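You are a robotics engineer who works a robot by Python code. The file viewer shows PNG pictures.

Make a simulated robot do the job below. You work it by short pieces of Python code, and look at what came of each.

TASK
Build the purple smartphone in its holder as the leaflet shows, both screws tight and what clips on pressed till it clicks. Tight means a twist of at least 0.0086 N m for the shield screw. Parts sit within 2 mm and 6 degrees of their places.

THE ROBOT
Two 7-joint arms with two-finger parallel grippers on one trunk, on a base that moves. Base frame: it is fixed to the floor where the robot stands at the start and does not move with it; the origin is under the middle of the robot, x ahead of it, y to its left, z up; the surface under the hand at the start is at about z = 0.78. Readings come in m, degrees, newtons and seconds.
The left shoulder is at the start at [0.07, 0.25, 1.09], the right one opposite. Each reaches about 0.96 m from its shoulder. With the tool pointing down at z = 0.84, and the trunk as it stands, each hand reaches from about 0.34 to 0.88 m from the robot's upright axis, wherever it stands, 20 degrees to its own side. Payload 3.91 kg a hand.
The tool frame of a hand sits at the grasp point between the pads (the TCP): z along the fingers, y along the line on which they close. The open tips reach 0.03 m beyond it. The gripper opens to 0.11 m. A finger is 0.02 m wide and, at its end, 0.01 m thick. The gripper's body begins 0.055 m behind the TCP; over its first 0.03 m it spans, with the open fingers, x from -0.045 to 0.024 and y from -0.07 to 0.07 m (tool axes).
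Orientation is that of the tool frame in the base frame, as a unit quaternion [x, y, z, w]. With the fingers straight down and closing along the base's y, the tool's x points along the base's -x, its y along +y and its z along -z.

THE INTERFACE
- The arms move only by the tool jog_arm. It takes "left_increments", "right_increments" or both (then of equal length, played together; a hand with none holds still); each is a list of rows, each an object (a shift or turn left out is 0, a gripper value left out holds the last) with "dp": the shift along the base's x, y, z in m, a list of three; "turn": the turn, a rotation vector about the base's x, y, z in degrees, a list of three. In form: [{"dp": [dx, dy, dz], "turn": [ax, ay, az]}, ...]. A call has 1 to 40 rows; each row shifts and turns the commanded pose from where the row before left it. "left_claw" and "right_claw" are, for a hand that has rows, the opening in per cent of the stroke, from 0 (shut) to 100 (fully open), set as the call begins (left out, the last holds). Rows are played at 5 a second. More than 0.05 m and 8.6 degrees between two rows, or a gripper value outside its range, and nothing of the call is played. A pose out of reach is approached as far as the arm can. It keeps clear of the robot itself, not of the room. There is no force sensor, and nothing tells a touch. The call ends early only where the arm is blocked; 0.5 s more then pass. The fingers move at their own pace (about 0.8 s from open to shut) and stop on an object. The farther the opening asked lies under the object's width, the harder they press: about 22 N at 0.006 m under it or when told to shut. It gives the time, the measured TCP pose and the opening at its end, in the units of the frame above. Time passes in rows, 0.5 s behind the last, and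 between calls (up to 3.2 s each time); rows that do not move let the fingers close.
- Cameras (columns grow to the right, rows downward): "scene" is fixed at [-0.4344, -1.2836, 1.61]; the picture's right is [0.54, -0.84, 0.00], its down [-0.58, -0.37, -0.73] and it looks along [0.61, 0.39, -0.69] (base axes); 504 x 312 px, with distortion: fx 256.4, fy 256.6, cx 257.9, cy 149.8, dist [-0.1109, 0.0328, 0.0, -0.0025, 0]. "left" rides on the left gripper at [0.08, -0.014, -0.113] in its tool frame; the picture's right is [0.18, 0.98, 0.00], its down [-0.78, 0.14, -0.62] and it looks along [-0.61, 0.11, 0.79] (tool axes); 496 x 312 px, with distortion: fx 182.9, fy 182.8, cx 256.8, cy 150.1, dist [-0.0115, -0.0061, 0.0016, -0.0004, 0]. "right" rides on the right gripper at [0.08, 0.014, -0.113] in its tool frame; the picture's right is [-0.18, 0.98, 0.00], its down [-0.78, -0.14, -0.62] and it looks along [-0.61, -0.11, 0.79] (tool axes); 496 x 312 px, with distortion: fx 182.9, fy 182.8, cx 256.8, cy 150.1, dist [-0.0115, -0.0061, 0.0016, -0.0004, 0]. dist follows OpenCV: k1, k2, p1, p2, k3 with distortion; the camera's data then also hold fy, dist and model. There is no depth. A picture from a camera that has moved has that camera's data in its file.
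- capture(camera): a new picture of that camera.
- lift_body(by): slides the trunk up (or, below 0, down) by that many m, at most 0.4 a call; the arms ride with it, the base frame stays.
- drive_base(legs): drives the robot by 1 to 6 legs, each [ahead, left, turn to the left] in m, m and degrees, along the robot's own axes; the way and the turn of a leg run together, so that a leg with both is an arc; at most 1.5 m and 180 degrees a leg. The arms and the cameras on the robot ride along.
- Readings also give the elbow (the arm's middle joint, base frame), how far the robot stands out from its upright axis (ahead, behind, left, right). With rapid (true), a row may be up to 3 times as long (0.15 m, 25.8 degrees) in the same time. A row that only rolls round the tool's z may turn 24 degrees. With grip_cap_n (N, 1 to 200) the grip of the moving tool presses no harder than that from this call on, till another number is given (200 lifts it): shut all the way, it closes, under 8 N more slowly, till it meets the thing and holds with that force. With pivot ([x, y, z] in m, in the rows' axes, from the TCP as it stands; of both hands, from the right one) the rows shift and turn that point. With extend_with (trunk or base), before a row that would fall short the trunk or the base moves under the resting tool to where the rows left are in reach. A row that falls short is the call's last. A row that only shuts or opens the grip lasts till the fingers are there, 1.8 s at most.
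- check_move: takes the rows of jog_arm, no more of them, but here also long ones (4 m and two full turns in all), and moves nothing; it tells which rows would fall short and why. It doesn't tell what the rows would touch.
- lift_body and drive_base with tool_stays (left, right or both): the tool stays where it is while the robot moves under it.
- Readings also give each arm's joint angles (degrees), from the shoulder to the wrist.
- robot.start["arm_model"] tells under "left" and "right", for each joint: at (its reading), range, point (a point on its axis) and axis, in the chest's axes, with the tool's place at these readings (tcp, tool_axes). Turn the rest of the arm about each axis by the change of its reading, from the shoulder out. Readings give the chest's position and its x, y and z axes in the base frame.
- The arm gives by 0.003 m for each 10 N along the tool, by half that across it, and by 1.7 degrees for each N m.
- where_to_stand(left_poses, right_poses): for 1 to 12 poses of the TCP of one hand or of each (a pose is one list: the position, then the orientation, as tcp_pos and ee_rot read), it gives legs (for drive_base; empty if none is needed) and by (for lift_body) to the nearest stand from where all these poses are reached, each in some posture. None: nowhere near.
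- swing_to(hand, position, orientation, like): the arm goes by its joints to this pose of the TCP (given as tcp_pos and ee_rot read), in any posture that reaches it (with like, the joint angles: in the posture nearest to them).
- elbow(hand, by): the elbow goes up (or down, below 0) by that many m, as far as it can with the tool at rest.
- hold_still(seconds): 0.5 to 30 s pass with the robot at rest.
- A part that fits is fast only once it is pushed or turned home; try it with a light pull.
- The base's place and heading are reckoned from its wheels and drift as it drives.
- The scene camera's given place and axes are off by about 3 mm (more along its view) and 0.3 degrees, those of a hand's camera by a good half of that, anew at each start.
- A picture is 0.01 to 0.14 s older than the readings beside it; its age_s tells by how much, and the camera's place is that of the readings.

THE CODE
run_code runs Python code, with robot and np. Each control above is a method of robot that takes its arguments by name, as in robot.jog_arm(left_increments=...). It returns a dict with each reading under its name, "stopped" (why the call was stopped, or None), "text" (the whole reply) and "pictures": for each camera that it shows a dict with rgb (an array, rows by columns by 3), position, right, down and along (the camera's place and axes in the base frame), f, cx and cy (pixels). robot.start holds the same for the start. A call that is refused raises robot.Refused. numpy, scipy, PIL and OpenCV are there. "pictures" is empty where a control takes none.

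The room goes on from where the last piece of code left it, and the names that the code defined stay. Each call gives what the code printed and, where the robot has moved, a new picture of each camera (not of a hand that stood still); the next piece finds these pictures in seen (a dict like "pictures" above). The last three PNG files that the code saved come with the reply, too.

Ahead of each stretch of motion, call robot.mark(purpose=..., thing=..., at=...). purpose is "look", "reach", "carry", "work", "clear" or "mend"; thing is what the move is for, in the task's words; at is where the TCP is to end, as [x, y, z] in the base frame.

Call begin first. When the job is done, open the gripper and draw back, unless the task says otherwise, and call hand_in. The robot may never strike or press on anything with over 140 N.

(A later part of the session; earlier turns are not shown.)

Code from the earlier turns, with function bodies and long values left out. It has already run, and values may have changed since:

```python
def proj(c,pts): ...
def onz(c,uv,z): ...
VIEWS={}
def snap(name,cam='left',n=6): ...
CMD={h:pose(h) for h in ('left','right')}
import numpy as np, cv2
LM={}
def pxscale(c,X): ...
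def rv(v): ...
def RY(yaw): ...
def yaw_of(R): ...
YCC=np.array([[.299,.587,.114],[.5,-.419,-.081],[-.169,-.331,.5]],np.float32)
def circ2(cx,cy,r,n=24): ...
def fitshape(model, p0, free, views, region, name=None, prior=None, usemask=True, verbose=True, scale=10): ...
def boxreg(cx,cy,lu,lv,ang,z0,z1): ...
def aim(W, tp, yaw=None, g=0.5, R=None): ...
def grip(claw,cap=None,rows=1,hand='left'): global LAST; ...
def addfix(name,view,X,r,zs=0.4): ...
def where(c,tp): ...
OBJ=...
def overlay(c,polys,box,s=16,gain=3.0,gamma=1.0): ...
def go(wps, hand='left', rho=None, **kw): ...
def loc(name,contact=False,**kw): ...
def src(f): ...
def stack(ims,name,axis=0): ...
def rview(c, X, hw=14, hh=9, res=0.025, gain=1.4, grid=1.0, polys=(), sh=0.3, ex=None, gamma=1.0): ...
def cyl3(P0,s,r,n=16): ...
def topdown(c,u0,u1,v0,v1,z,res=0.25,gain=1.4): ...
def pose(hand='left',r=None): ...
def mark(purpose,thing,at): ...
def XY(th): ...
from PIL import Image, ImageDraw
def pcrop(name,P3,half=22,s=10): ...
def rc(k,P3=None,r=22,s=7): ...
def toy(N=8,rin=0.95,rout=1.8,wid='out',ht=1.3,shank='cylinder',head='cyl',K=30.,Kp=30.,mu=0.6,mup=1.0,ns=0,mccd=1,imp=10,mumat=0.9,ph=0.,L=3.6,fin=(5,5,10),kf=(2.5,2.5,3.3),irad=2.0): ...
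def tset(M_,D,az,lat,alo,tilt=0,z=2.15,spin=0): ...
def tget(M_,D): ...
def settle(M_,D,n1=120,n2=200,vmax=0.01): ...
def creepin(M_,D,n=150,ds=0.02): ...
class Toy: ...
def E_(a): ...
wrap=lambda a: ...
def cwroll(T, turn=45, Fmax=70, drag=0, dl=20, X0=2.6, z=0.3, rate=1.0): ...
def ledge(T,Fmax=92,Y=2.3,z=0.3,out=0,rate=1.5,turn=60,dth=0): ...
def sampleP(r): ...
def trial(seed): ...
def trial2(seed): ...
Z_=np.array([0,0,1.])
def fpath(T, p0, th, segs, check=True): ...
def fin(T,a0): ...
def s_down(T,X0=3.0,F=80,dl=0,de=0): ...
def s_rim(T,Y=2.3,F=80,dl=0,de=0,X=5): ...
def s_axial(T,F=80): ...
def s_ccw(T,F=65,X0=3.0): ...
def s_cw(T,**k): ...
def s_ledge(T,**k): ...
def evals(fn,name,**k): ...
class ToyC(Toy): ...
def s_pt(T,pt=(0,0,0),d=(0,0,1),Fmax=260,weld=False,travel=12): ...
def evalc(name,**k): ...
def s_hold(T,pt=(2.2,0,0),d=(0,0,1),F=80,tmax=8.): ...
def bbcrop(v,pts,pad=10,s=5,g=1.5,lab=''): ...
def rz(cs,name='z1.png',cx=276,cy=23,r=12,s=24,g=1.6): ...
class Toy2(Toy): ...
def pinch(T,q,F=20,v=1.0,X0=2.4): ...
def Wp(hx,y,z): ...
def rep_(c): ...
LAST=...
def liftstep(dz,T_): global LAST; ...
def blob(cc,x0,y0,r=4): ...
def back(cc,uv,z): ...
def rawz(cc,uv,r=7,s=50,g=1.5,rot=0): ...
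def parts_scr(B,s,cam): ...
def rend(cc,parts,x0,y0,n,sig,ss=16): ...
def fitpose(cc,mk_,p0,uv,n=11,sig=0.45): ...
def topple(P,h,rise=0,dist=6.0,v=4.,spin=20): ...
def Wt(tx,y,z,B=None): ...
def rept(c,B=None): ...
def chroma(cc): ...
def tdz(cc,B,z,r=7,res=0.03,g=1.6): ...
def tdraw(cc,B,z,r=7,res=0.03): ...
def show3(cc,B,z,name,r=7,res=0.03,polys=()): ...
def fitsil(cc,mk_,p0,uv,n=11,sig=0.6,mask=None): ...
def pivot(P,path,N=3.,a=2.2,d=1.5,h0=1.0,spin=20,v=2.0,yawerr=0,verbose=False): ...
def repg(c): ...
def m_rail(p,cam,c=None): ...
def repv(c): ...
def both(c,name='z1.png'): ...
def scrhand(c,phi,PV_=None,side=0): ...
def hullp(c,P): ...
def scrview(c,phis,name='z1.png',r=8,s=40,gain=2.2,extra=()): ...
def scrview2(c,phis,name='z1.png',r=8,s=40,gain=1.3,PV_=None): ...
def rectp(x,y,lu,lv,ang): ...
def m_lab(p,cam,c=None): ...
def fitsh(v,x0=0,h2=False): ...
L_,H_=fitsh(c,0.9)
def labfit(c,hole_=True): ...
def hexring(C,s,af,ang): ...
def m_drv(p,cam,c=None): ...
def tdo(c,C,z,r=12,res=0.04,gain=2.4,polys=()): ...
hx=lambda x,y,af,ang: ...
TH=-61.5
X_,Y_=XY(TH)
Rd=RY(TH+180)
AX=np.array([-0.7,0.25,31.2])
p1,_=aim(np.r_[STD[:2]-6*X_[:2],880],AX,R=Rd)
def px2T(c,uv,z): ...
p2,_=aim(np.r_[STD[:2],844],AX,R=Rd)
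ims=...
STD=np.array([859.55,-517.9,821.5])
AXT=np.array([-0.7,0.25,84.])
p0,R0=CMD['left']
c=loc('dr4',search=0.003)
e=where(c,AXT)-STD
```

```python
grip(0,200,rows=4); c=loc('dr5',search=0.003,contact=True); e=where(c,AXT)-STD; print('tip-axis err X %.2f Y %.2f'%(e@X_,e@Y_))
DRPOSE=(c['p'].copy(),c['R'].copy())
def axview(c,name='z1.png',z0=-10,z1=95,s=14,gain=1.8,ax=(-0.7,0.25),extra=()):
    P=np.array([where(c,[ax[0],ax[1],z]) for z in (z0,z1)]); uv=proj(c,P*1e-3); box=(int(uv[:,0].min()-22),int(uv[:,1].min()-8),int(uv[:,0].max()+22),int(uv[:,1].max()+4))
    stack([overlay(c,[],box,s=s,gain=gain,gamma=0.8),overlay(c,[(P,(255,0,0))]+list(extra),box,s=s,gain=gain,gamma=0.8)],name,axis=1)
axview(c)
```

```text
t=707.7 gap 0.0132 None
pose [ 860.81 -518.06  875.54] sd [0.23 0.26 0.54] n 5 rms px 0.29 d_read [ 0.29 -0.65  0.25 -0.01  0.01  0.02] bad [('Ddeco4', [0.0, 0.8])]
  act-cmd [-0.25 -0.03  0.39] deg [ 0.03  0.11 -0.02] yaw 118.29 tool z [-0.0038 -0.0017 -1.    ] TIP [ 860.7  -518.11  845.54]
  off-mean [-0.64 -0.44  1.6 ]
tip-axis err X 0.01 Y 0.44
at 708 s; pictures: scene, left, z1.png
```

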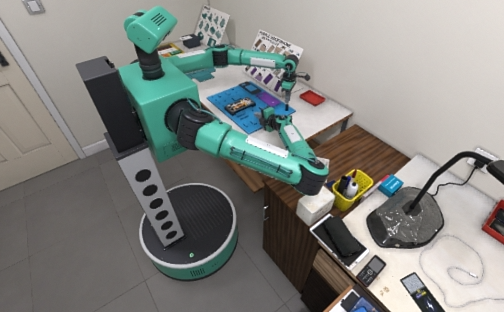

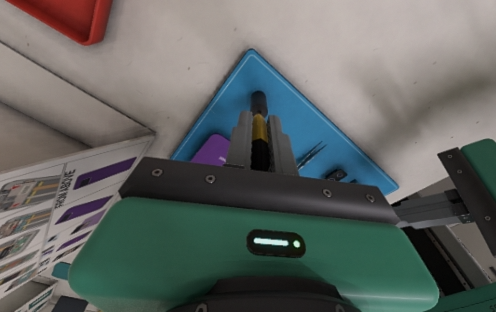

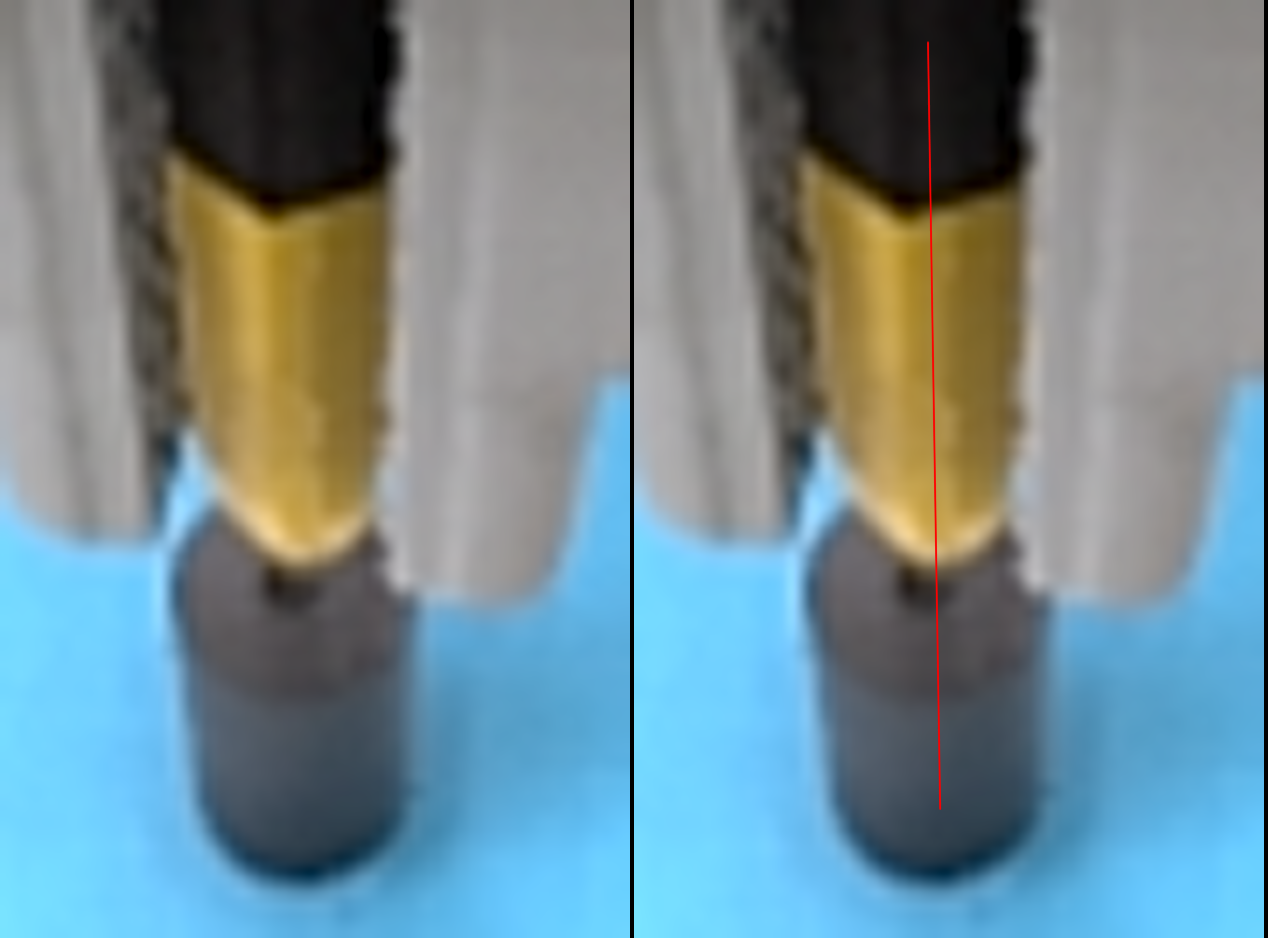

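```python
mark('carry','screwdriver',np.array([704,-585,967])*1e-3)
p0,R0=CMD['left']
go([(p0+[0.0,0,0.008],None,0.004),(p0+[0,0,0.044],None,0.010)],quiet=True); c=snap('dr6',n=4); print(LAST['left_finger_gap'],LAST['stopped'])
Rp=RY(191); pp,_=aim([703,-585,881],[-0.7,0.25,86],R=Rp); p0,R0=CMD['left']
wps=[(p0+[-0.015,-0.004,0.025],RY(126),0.03),(np.array([0.77,-0.56,0.965]),RY(165),0.04),(pp,Rp,0.03)]
go(wps,hold=1)
cs=snap('sidedrv',cam='right',n=12); pl,Rl=pose('left'); Wl=pl*1e3+Rl@np.array([0,0,86]); print(Wl)
Image.fromarray(rview(cs,Wl+[0,0,28],hw=18,hh=36,res=0.05,gain=1.3,ex=Rl[:,0])).save('z1.png')
Image.fromarray(rview(cs,Wl+[0,0,1],hw=6,hh=7,res=0.015,gain=1.3,ex=Rl[:,0])).save('z2.png')
```

```text
0.0132 None
t=712.2 p [ 0.7039 -0.5854  0.9662] err mm [ 0.3 -0.8 -0.8] deg [ 0.11  0.03 -0.14] gap 0.0132 q [92.4, 1.1, -82.1, 83.9, -88.7, 98.2, 95.0]
[ 703.87413418 -585.22623347  880.20017187]
at 712 s; pictures: scene, left, z1.png, z2.png
```

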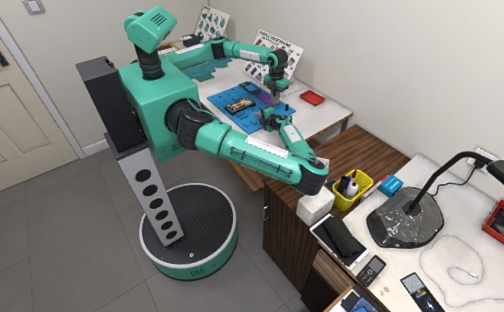

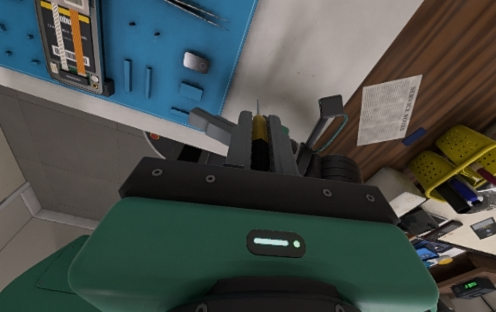

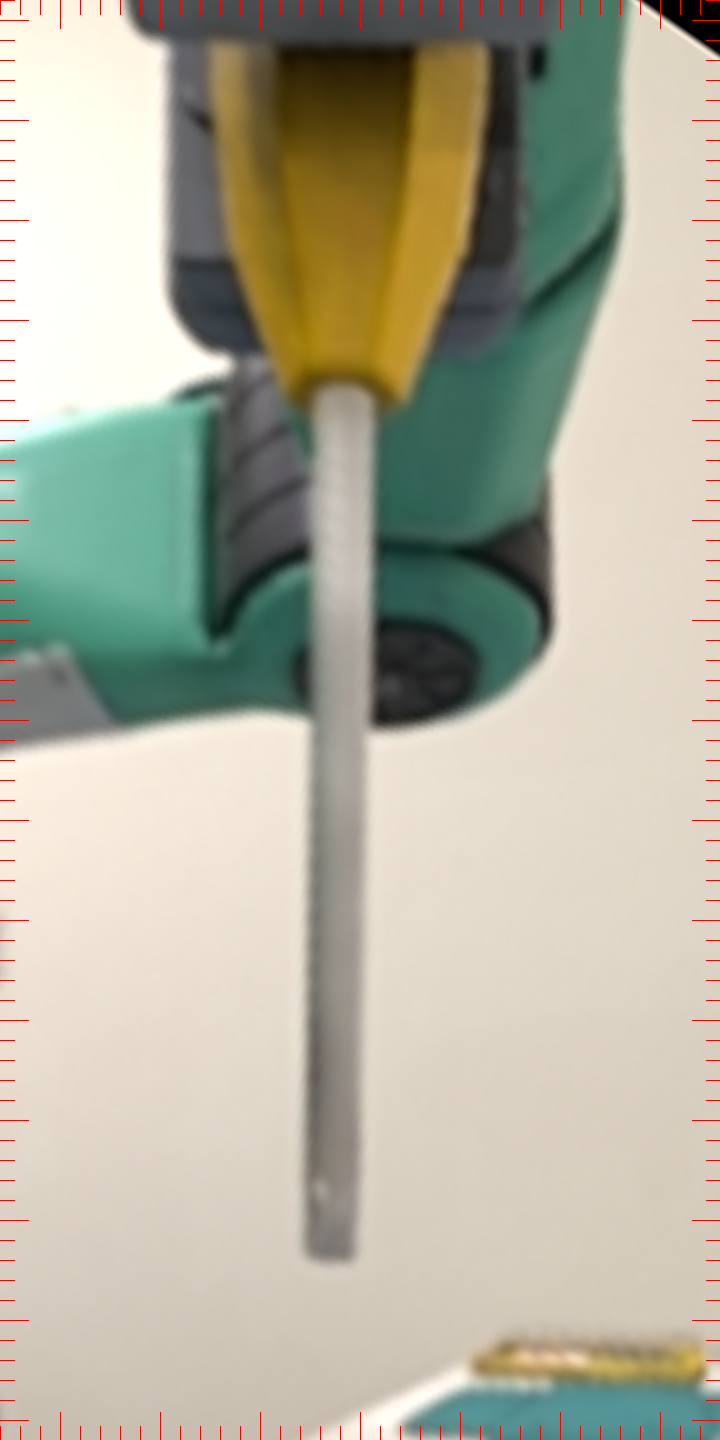

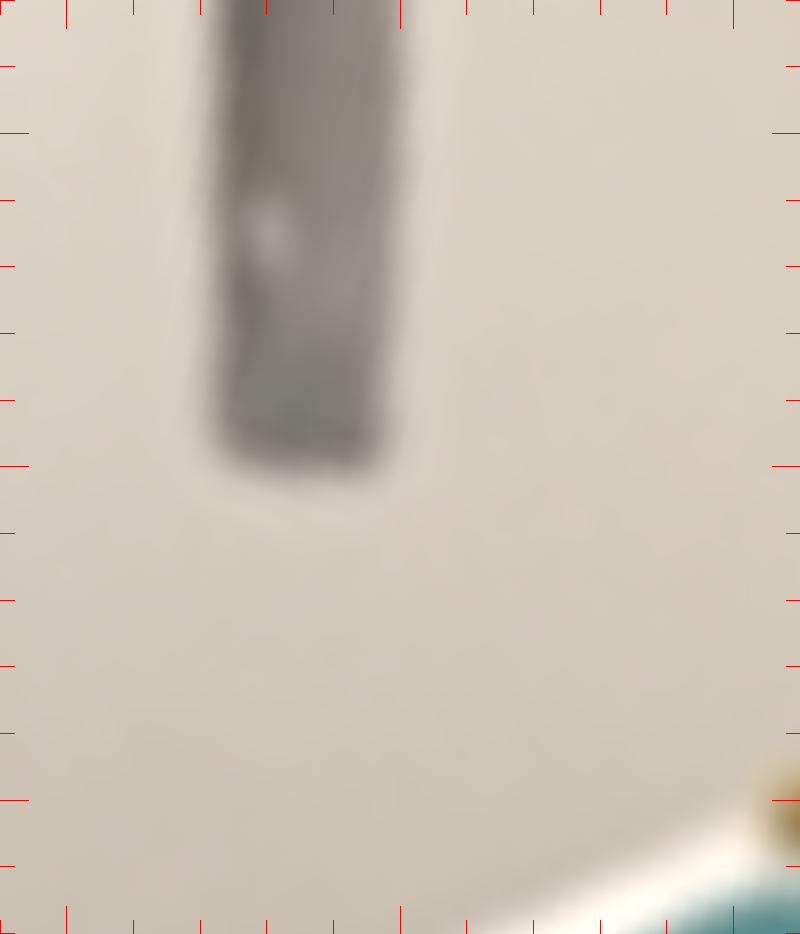

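```python
cl=snap('sidedrvL',cam='left',n=12); ref=VIEWS['in7']; cl2=dict(ref); cl2['f32']=cl['f32']; cl2['rgb']=cl['rgb']
DT=np.array([-1.45,0.25,86.85])
def shaftpoly(c,DT_=None):
    D_=DT if DT_ is None else DT_
    a=where(c,D_); b=where(c,[-0.8,0.25,43]); s=(b-a)/np.linalg.norm(b-a); return [(hullp(c,np.r_[cyl3(a,s,1.25),cyl3(a+4*s,s,1.42),cyl3(b,s,1.45)]),(255,0,0))]
def tipview(c,name='z1.png',r=12,s=36,gain=1.4,extra=(),ret=False):
    uv=proj(c,where(c,DT-[0,0,6])*1e-3).round().astype(int).ravel(); box=(uv[0]-r,uv[1]-r,uv[0]+r,uv[1]+r)
    ims=[overlay(c,[],box,s=s,gain=gain,gamma=0.9),overlay(c,shaftpoly(c)+list(extra),box,s=s,gain=gain,gamma=0.9)]
    if ret: return ims
    stack(ims,name,axis=1)
tipview(cl2)
def m_shaft(p,cam,c=None):
    a=where(c,[p['x'],p['y'],p['z']]); b=where(c,[p['x0'],p['y0'],43]); s=(b-a)/np.linalg.norm(b-a); return [(hullp(c,np.r_[cyl3(a,s,p['rt']),cyl3(a+4*s,s,1.42),cyl3(b,s,1.45)]),'s',None)]
X=where(cl2,DT-[0,0,8])
q=fitshape(m_shaft,dict(x=-1.45,y=0.25,z=86.85,x0=-0.8,y0=0.25,rt=1.25),['x','y'],[cl2],boxreg(X[0],X[1],14,9,yaw_of(cl2['R']),X[2]-1,X[2]+1),'z2.png',usemask=False,scale=20)
```

```text
x=-2.35(0.25) y=0.12(0.08) rms 1.6
at 712 s; pictures: z1.png, z2.png
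```

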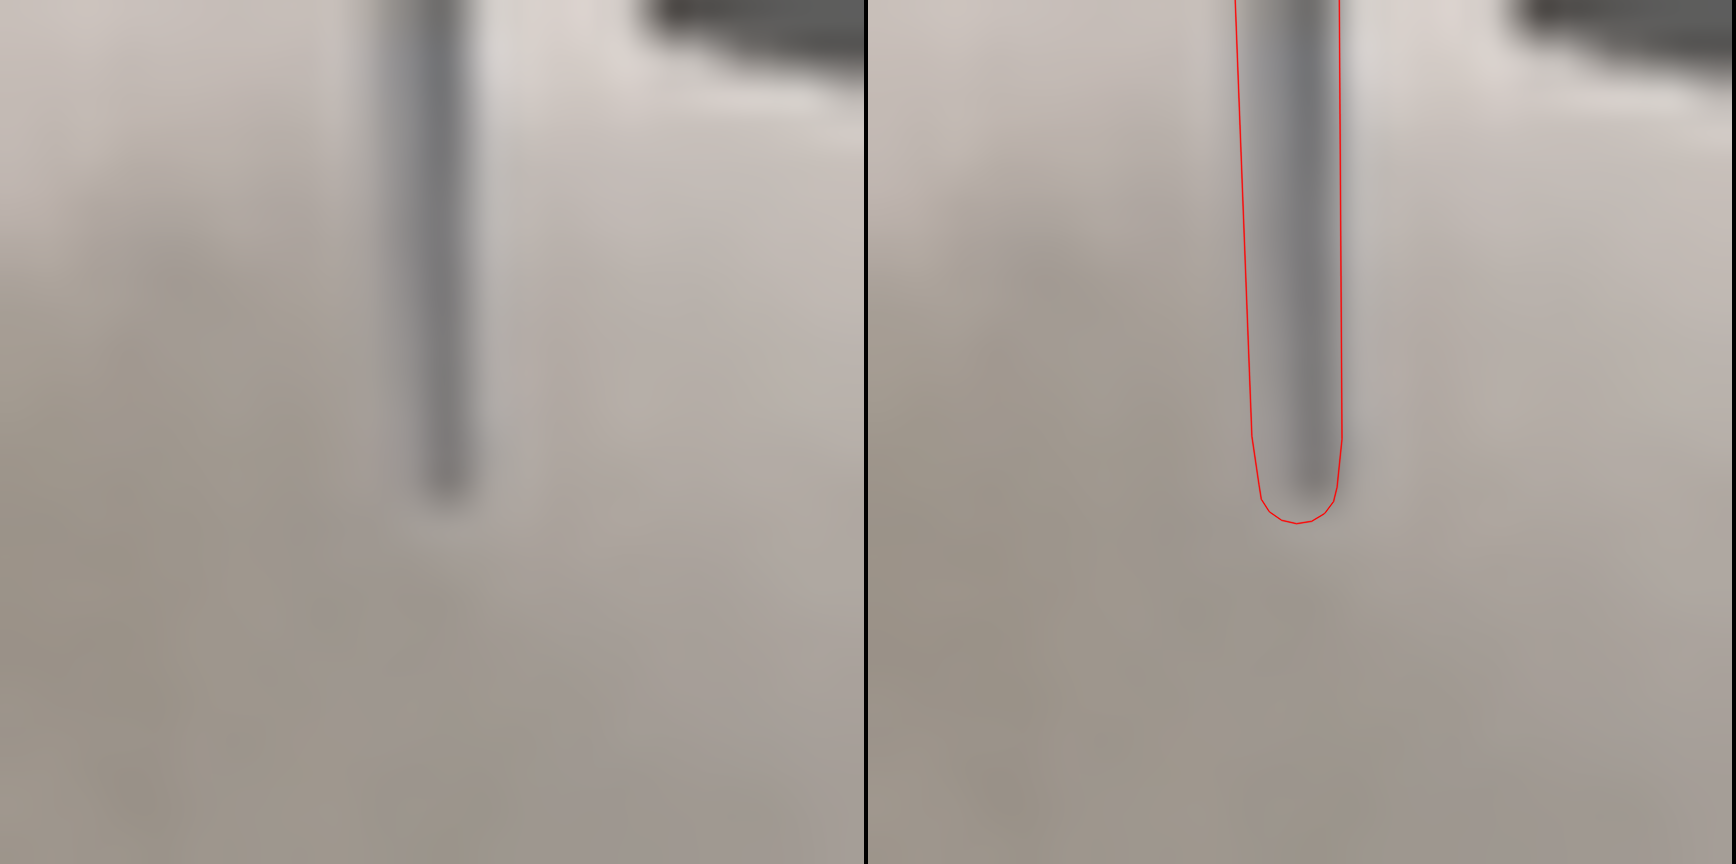

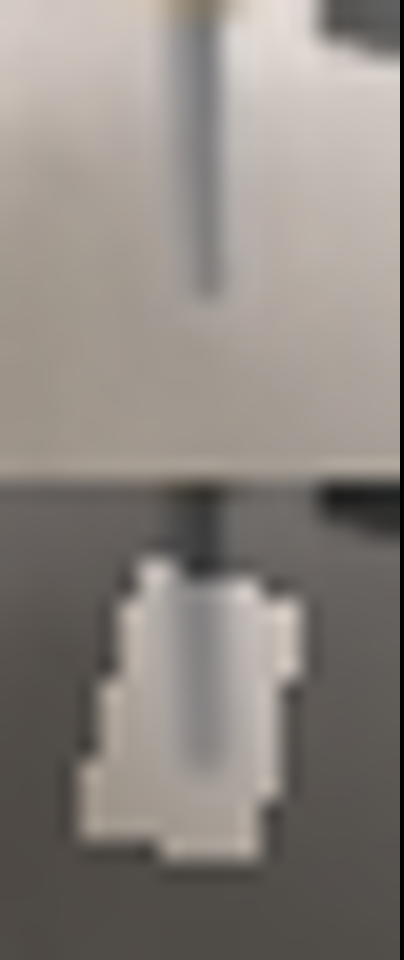

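```python
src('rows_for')
p0,R0=CMD['left']; Rn=rv([0,0,77])@R0
go([(p0,Rn)],hold=1,wmax=20) if False else None
print(LAST['left_joint angles'], robot.start['arm_model']['left'][6] if isinstance(robot.start['arm_model']['left'],list) else robot.start['arm_model']['left'].keys())
```

```text
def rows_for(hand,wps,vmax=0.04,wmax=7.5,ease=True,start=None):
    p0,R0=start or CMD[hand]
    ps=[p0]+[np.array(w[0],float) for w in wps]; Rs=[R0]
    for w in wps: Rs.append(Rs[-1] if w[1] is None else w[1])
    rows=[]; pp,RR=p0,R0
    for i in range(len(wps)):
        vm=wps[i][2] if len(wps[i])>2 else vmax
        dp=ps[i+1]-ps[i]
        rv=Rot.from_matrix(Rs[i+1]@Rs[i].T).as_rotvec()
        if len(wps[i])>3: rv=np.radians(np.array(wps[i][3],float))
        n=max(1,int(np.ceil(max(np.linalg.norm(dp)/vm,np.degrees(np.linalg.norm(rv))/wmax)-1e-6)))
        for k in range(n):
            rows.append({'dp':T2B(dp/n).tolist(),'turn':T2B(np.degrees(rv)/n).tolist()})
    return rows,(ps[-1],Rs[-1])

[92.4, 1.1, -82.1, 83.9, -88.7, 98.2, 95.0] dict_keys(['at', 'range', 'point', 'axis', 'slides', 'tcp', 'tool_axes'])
at 712 s; pictures: none, as the robot has not moved
```

```python
print(robot.start['arm_model']['left']['range']); print(LAST['text']); print([k for k in LAST.keys()])
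x=robot.check_move(left_increments=[{'turn':[0,0,77]}]); print(x['text'], [k for k in x.keys()])
x=robot.check_move(left_increments=[{'turn':[0,0,23.9]}]); print(x['text'])
```

```text
[[-66.0, 170.0], [-23.0, 147.0], [-147.0, 147.0], [2.0, 144.0], [-164.0, 164.0], [-115.0, 115.0], [-172.0, 172.0]]
clock: 712.2
left_tcp_pos: [0.479, -0.7972, 0.9662]
left_ee_rot: [0.998, -0.069, 0.0, -0.001]
left_finger_gap: 0.0132
left_joint angles: [92.4, 1.1, -82.1, 83.9, -88.7, 98.2, 95.0]
left_elbow: [0.5384, -0.4306, 1.1073]
right_tcp_pos: [0.4329, -0.7345, 0.8647]
right_ee_rot: [0.782, -0.139, 0.107, -0.598]
right_finger_gap: 0.0
right_joint angles: [67.2, 57.2, -90.2, 117.5, -31.9, 26.9, 5.2]
right_elbow: [0.0862, -1.1313, 0.9952]
left joints allow a turn about the tool's z of: [260.0, -80.0]
trunk travel left (down, up): [-0.522, 0.418]
robot x, y, heading: [0.0171, -0.4948, -19.9]
stands out: [0.641, 0.29, 0.311, 0.648]
chest position: [0.0188, -0.5, 1.087]
chest axes: [[0.9407, -0.3391, -0.004], [0.3391, 0.9407, 0.0015], [0.0033, -0.0028, 1.0]]
['stopped', 'text', 'clock', 'left_tcp_pos', 'left_ee_rot', 'left_finger_gap', 'left_joint angles', 'left_elbow', 'right_tcp_pos', 'right_ee_rot', 'right_finger_gap', 'right_joint angles', 'right_elbow', "left joints allow a turn about the tool's z of", 'trunk travel left (down, up)', 'robot x, y, heading', 'stands out', 'chest position', 'chest axes', 'pictures']
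every row is in reach ['stopped', 'text', 'every row is in reach', 'pictures']
every row is in reach
at 712 s; pictures: scene
```

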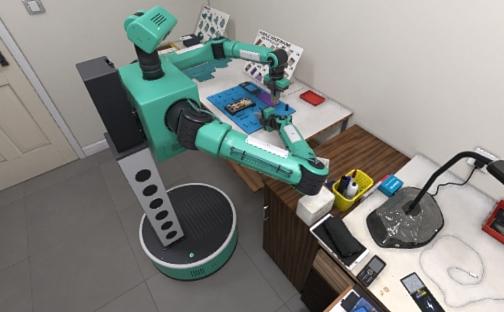

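```python
p0,R0=CMD['left']; Rn=rv([0,0,72])@R0
go([(p0,Rn)],hold=1,wmax=18.5)
cs_b=snap('sidedrv2',cam='right',n=12); ex_=Rl[:,0]
Image.fromarray(np.concatenate([rview(v,Wl+[0,0,28],hw=22,hh=42,res=0.05,gain=1.3,ex=ex_) for v in (cs,cs_b)],1)).save('z1.png')
Image.fromarray(np.concatenate([rview(v,Wl+[0,0,3],hw=6,hh=7,res=0.015,gain=1.3,ex=ex_) for v in (cs,cs_b)],1)).save('z2.png')
```

```text
t=713.5 p [ 0.7051 -0.5844  0.9659] err mm [ 1.4  0.2 -1.1] deg [0.04 0.41 0.19] gap 0.0132 q [93.0, 1.2, -83.0, 83.6, -87.6, 97.4, 167.0]
at 714 s; pictures: scene, left, z1.png, z2.png
```

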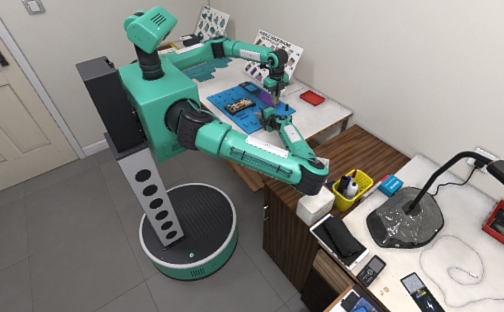

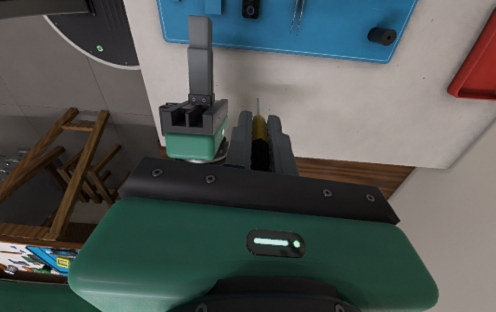

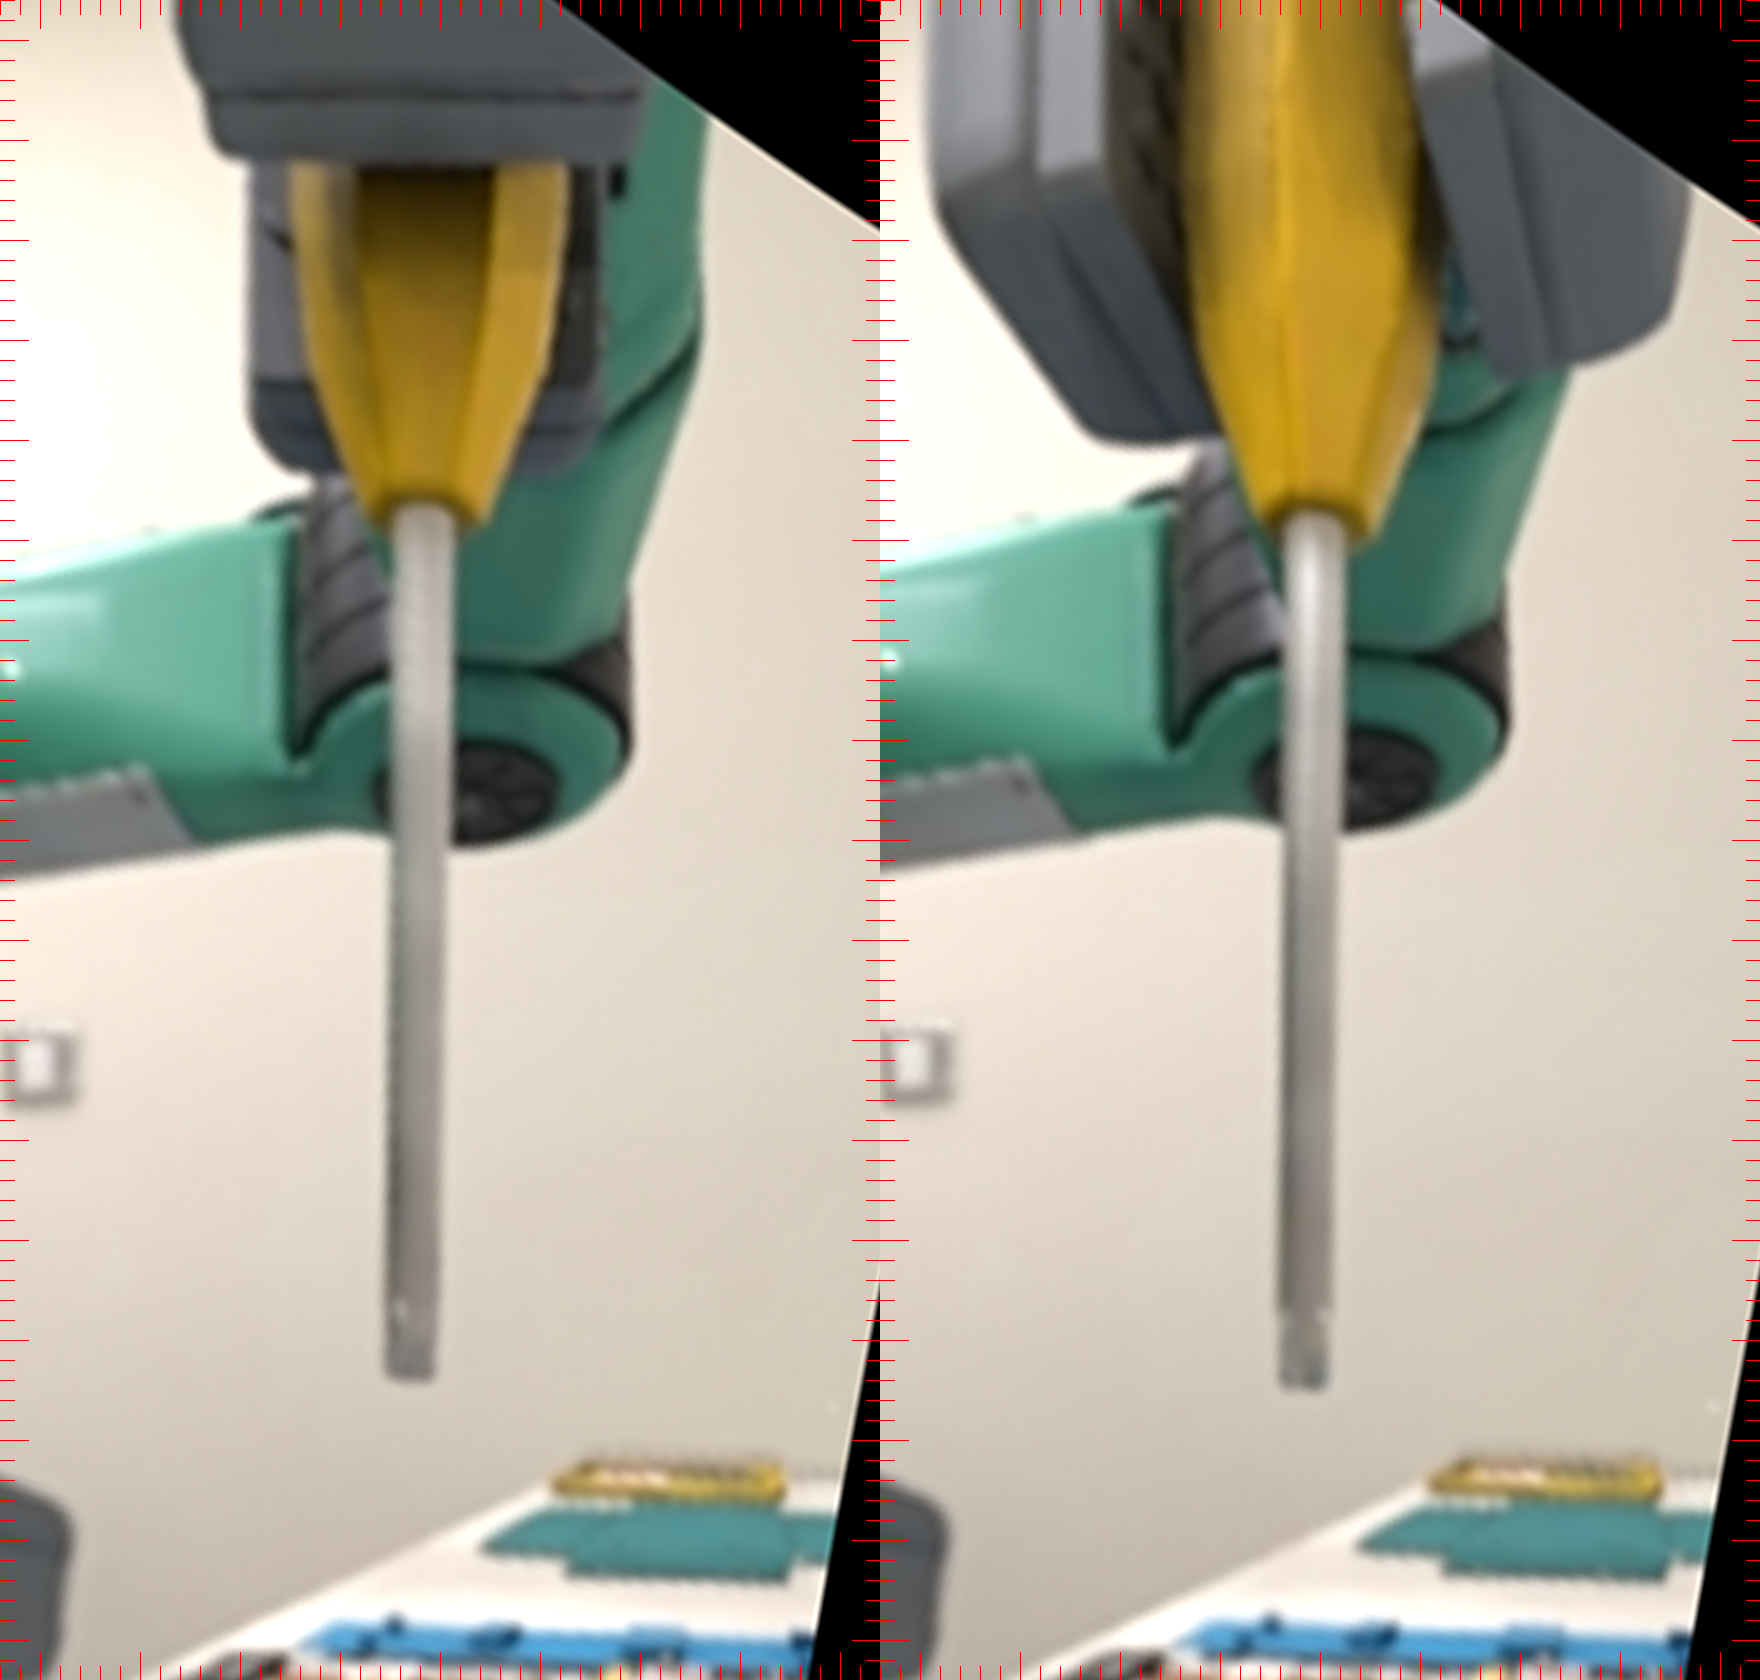

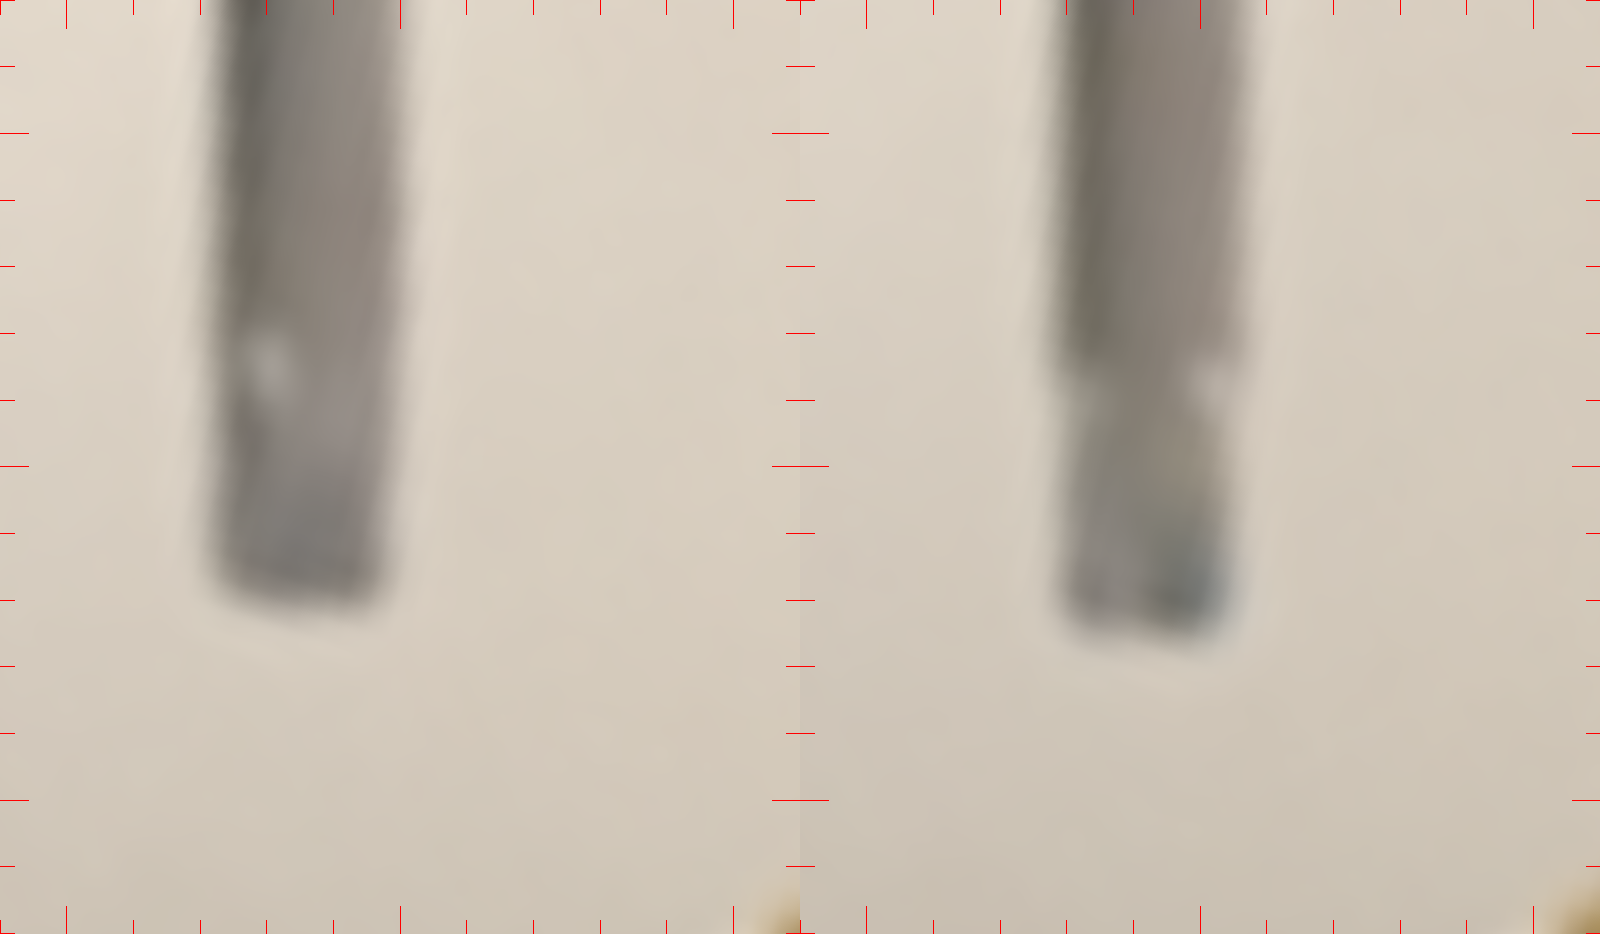

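```python
DT=np.array([-1.5,0.25,86.85]); H2=np.array([729.5,-360.45,813.8]); Rd=RY(274)
mark('carry','screwdriver to the first screw',(H2-Rd@DT)*1e-3)
p0,R0=CMD['left']; p1,_=aim(H2+[0,0,12],DT,R=Rd)
wps=[(np.array([0.715,-0.50,0.960]),RY(263),0.035),(p1+[0,-0.012,0.012],RY(272),0.04),(p1,Rd,0.008)]
go(wps,rho=0.4); c=loc('sd10',search=0.004); print((where(c,DT)-H2).round(2))
Image.fromarray(topdown(c,695,750,-372,-296,811.15,res=0.07,gain=1.5)).save('z1.png')
```

```text
t=715.8 p [ 0.7282 -0.3607  0.9132] err mm [-0.9 -1.8  0.5] deg [0.16 0.45 0.23] gap 0.0132 q [87.7, 31.7, -84.2, 103.4, -90.7, 95.1, 166.9]
pose [ 728.53 -360.36  912.67] sd [0.25 0.23 0.17] n 54 rms px 0.53 d_read [-0.04 -0.2  -1.38 -0.25 -0.18 -0.05] bad [('Aphone1', [0.5, -1.8]), ('Aphone3', [0.8, -1.4]), ('Aphone4', [0.7, -0.9]), ('Afped3', [0.7, -0.1]), ('Bphone1', [-0.9, 0.5]), ('Bdeco1', [0.3, 0.7]), ('Cmid1', [0.2, -1.5]), ('Ccover3', [-0.7, 0.1]), ('Cphone3', [-0.0, -0.8]), ('Dphone1', [0.2, -1.2]), ('Dphone2', [-0.0, -1.7]), ('Dphone4', [0.2, -1.3]), ('Dfped1', [0.7, 0.2]), ('Eshield1', [0.7, 0.3]), ('Eshield2', [0.8, 0.4]), ('Edeco2', [0.8, 0.4])]
  act-cmd [-0.61 -1.39  0.02] deg [-0.05  0.19  0.21] yaw -85.79 tool z [-0.0033 -0.0008 -1.    ] TIP [ 728.43 -360.38  882.67]
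  off-mean [-0.87 -1.56  0.62]
[-0.89 -1.46 12.02]
at 716 s; pictures: scene, left, z1.png
```

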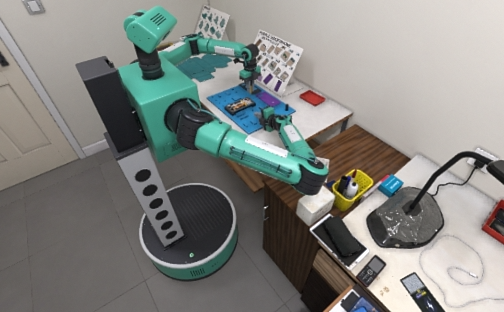

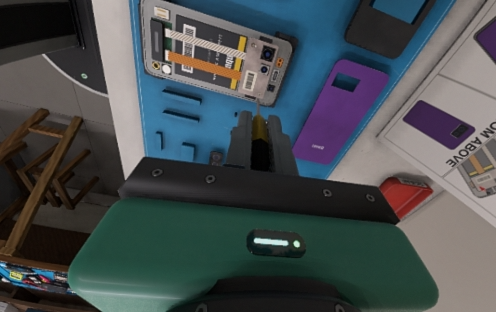

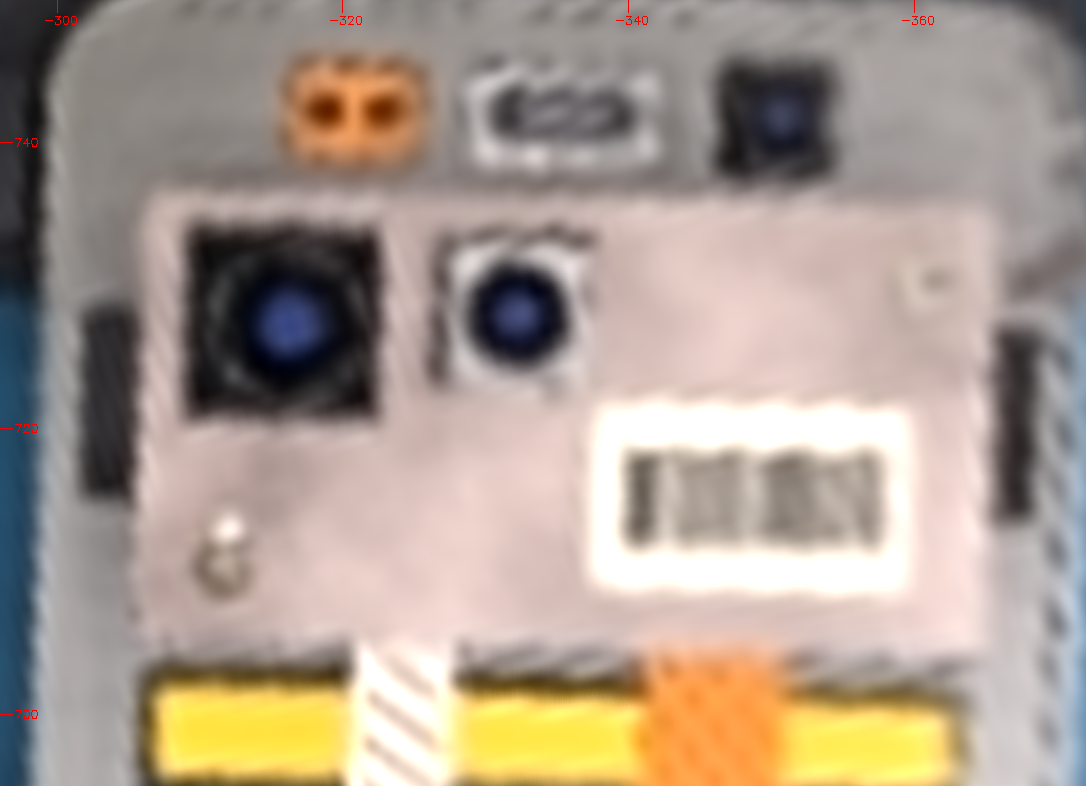

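```python
def labonly(v,x0=714.8,y0=-348.9):
    L=fitshape(m_lab,dict(L_)|dict(x=x0,y=y0),['x','y','ang'],[v],boxreg(x0,y0,16,25,0,811,811.3),None,verbose=False); return np.array([L['x'],L['y'],L['ang']])
ims=[]
for k in ['se3','in1','in3','in6','in7','sd10']:
    v=VIEWS[k]; L=labonly(v,*( (713.9,-348.3) if k=='se3' else (714.8,-348.9))); h2=L[:2]+[14.8,-11.55]; h1=L[:2]+[-3.4,37.5]; print(k,L.round(2),np.round(v['position']*1e3))
    row=[]
    for h in (h2,h1):
        f=tdraw(v,h,813.8,5,0.033); g=f.mean(2); lo,hi=np.percentile(g,[1,99]); im=np.clip((f-lo)/(hi-lo)*200+25,0,255).astype(np.uint8).copy(); n=im.shape[0]
        cv2.circle(im,(n//2,n//2),int(2.15/0.033),(255,0,0),1); cv2.drawMarker(im,(n//2,n//2),(255,0,0),cv2.MARKER_CROSS,12); cv2.putText(im,k,(5,20),0,0.6,(0,255,0),2); row.append(im)
    ims.append(np.concatenate(row,0))
Image.fromarray(np.concatenate(ims,1)).save('z1.png')
```

```text
se3 [ 713.81 -348.58   -0.63] [ 746. -440.  983.]
in1 [ 714.78 -348.96   -0.78] [ 782. -301.  975.]
in3 [ 714.86 -349.07   -0.45] [ 786. -300.  960.]
in6 [ 714.89 -348.96   -0.76] [ 786. -301.  957.]
in7 [ 714.85 -348.89   -0.66] [ 785. -301.  974.]
sd10 [ 715.17 -348.76   -0.94] [ 707. -281. 1028.]
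at 716 s; pictures: z1.png
```

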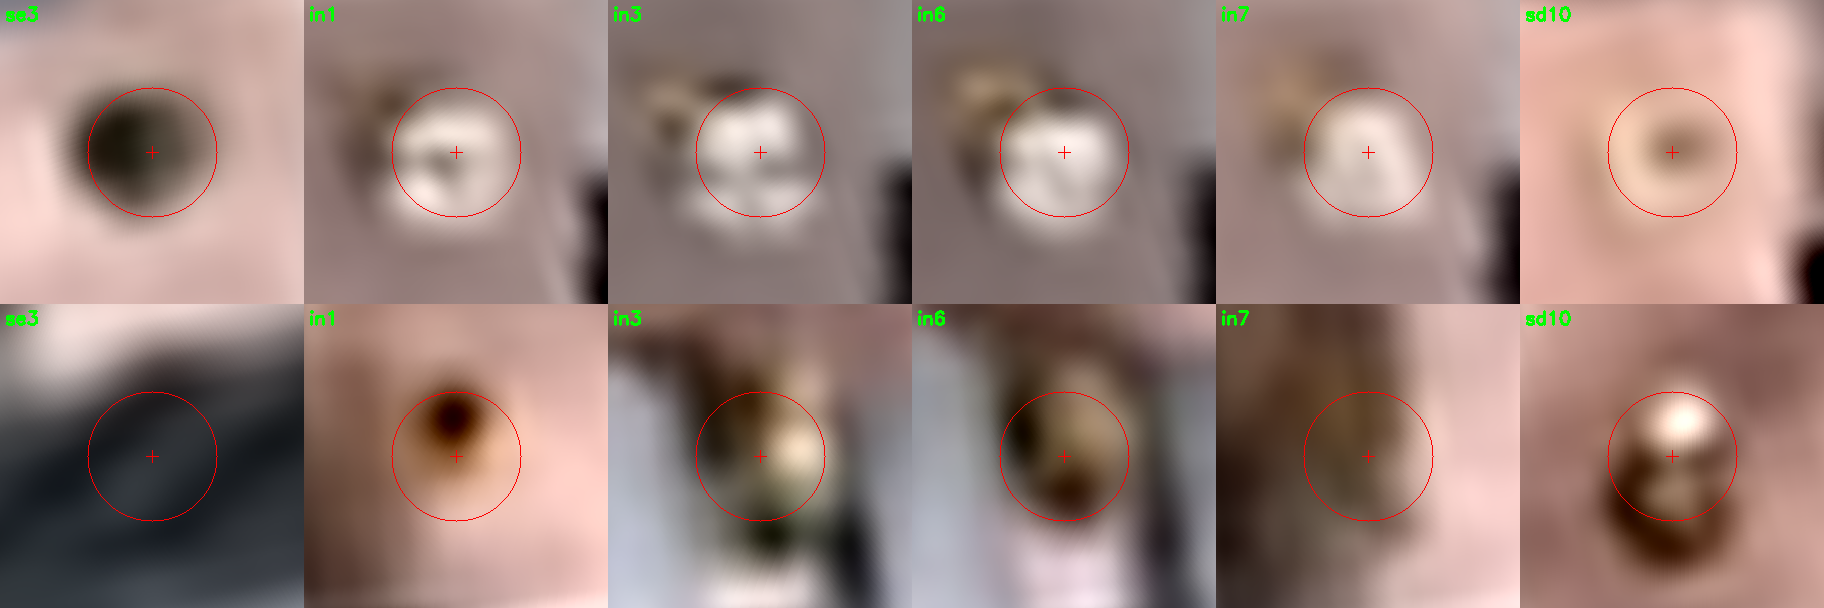

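```python
LMBAK=dict(LM); OBJ['fped'][4]=795.95; OBJ['shped'][4]=795.95
def reseed(view,pre,n=40,r=6.0,per=8,keep=False):
    if not keep: LM.clear()
    c=VIEWS[view]; g=cv2.GaussianBlur(c['f32']@YCC[0],(0,0),0.8); m=(1-cv2.dilate(c['mask'],np.ones((11,11),np.uint8))).astype(np.uint8); m[:8]=0; m[:,:8]=0; m[:,-8:]=0
    uv=proj(c,np.array([where(c,DT),where(c,[0,0,40])])*1e-3).round().astype(int); cv2.line(m,tuple(uv[0].tolist()),tuple(uv[1].tolist()),0,16)
    pts=cv2.goodFeaturesToTrack(g,400,0.01,8,mask=m,blockSize=5).reshape(-1,2); cnt={}; out=[]
    for uv in pts:
        best=None
        for k,(a,b,cc,d,z) in OBJ.items():
            X=onz(c,uv,z*1e-3)*1e3
            if a-1.5<X[0]<b+1.5 and cc-1.5<X[1]<d+1.5 and (best is None or z>best[1][2]): best=(k,X)
        if best is None or best[0]=='flex' or cnt.get(best[0],0)>=per: continue
        if abs(np.linalg.det(pxscale(c,best[1]*1e-3)))<0.2: continue
        cnt[best[0]]=cnt.get(best[0],0)+1; n_='%s%s%d'%(pre,best[0],cnt[best[0]]); addfix(n_,view,best[1],r,zs=1.0); LM[n_]['sig']=0.1; c['obs'].pop(n_,None); out.append(n_)
        if len(out)>=n: break
    print('seeded',cnt); return out
reseed('sd10','G')
LABG=labonly(VIEWS['sd10'],715.1,-348.8); H2=np.r_[LABG[:2]+[14.65,-11.2],814.4]
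def repd(c,Hh=None,lab=True):
    Hh=H2 if Hh is None else Hh
    d=(labonly(c,*LABG[:2])-LABG)[:2] if lab else np.zeros(2); e=where(c,DT)-Hh
    print('yaw %.1f q7 %.0f | tip-head %s  label shift %s corrected %s | z %.2f off %s tilt %s gap %.1f n %d'%(yaw_of(c['R']),c['q'][6],e.round(2),d.round(2),(e[:2]-d).round(2),where(c,DT)[2],c['off'].round(2),np.degrees(c['R'][:2,2]).round(2),c['gap']*1e3,len(c['obs']))); return d
p1,_=aim(H2+[0,0,3.0],DT,R=Rd); go([(p1,Rd,0.003)],quiet=True); c=loc('sd11'); d=repd(c)
hd=lambda Hh:[(cyl3(Hh,Z_,2.15),(0,255,0))]
tipview(c,r=9,s=46,gain=1.5,extra=hd(H2))
```

```text
seeded {'phone': 8, 'batt': 8, 'shield': 8, 'spk': 3, 'fped': 3, 'cover': 6, 'shped': 1, 'mid': 1}
pose [ 730.08 -356.9   905.08] sd [0.17 0.16 0.14] n 38 rms px 0.12 d_read [ 0.93  0.32 -1.04 -0.08 -0.11 -0.03] bad []
  act-cmd [0.48 1.54 0.83] deg [-0.11 -0.1  -0.22] yaw -86.22 tool z [ 0.0018 -0.002  -1.    ] TIP [ 730.13 -356.96  875.08]
  off-mean [-0.14 -0.02  1.21]
yaw -86.2 q7 166 | tip-head [0.77 1.4  3.84]  label shift [0.02 0.06] corrected [0.74 1.35] | z 818.24 off [-0.14 -0.02  1.21] tilt [ 0.1  -0.11] gap 13.2 n 38
at 717 s; pictures: scene, left, z1.png
```

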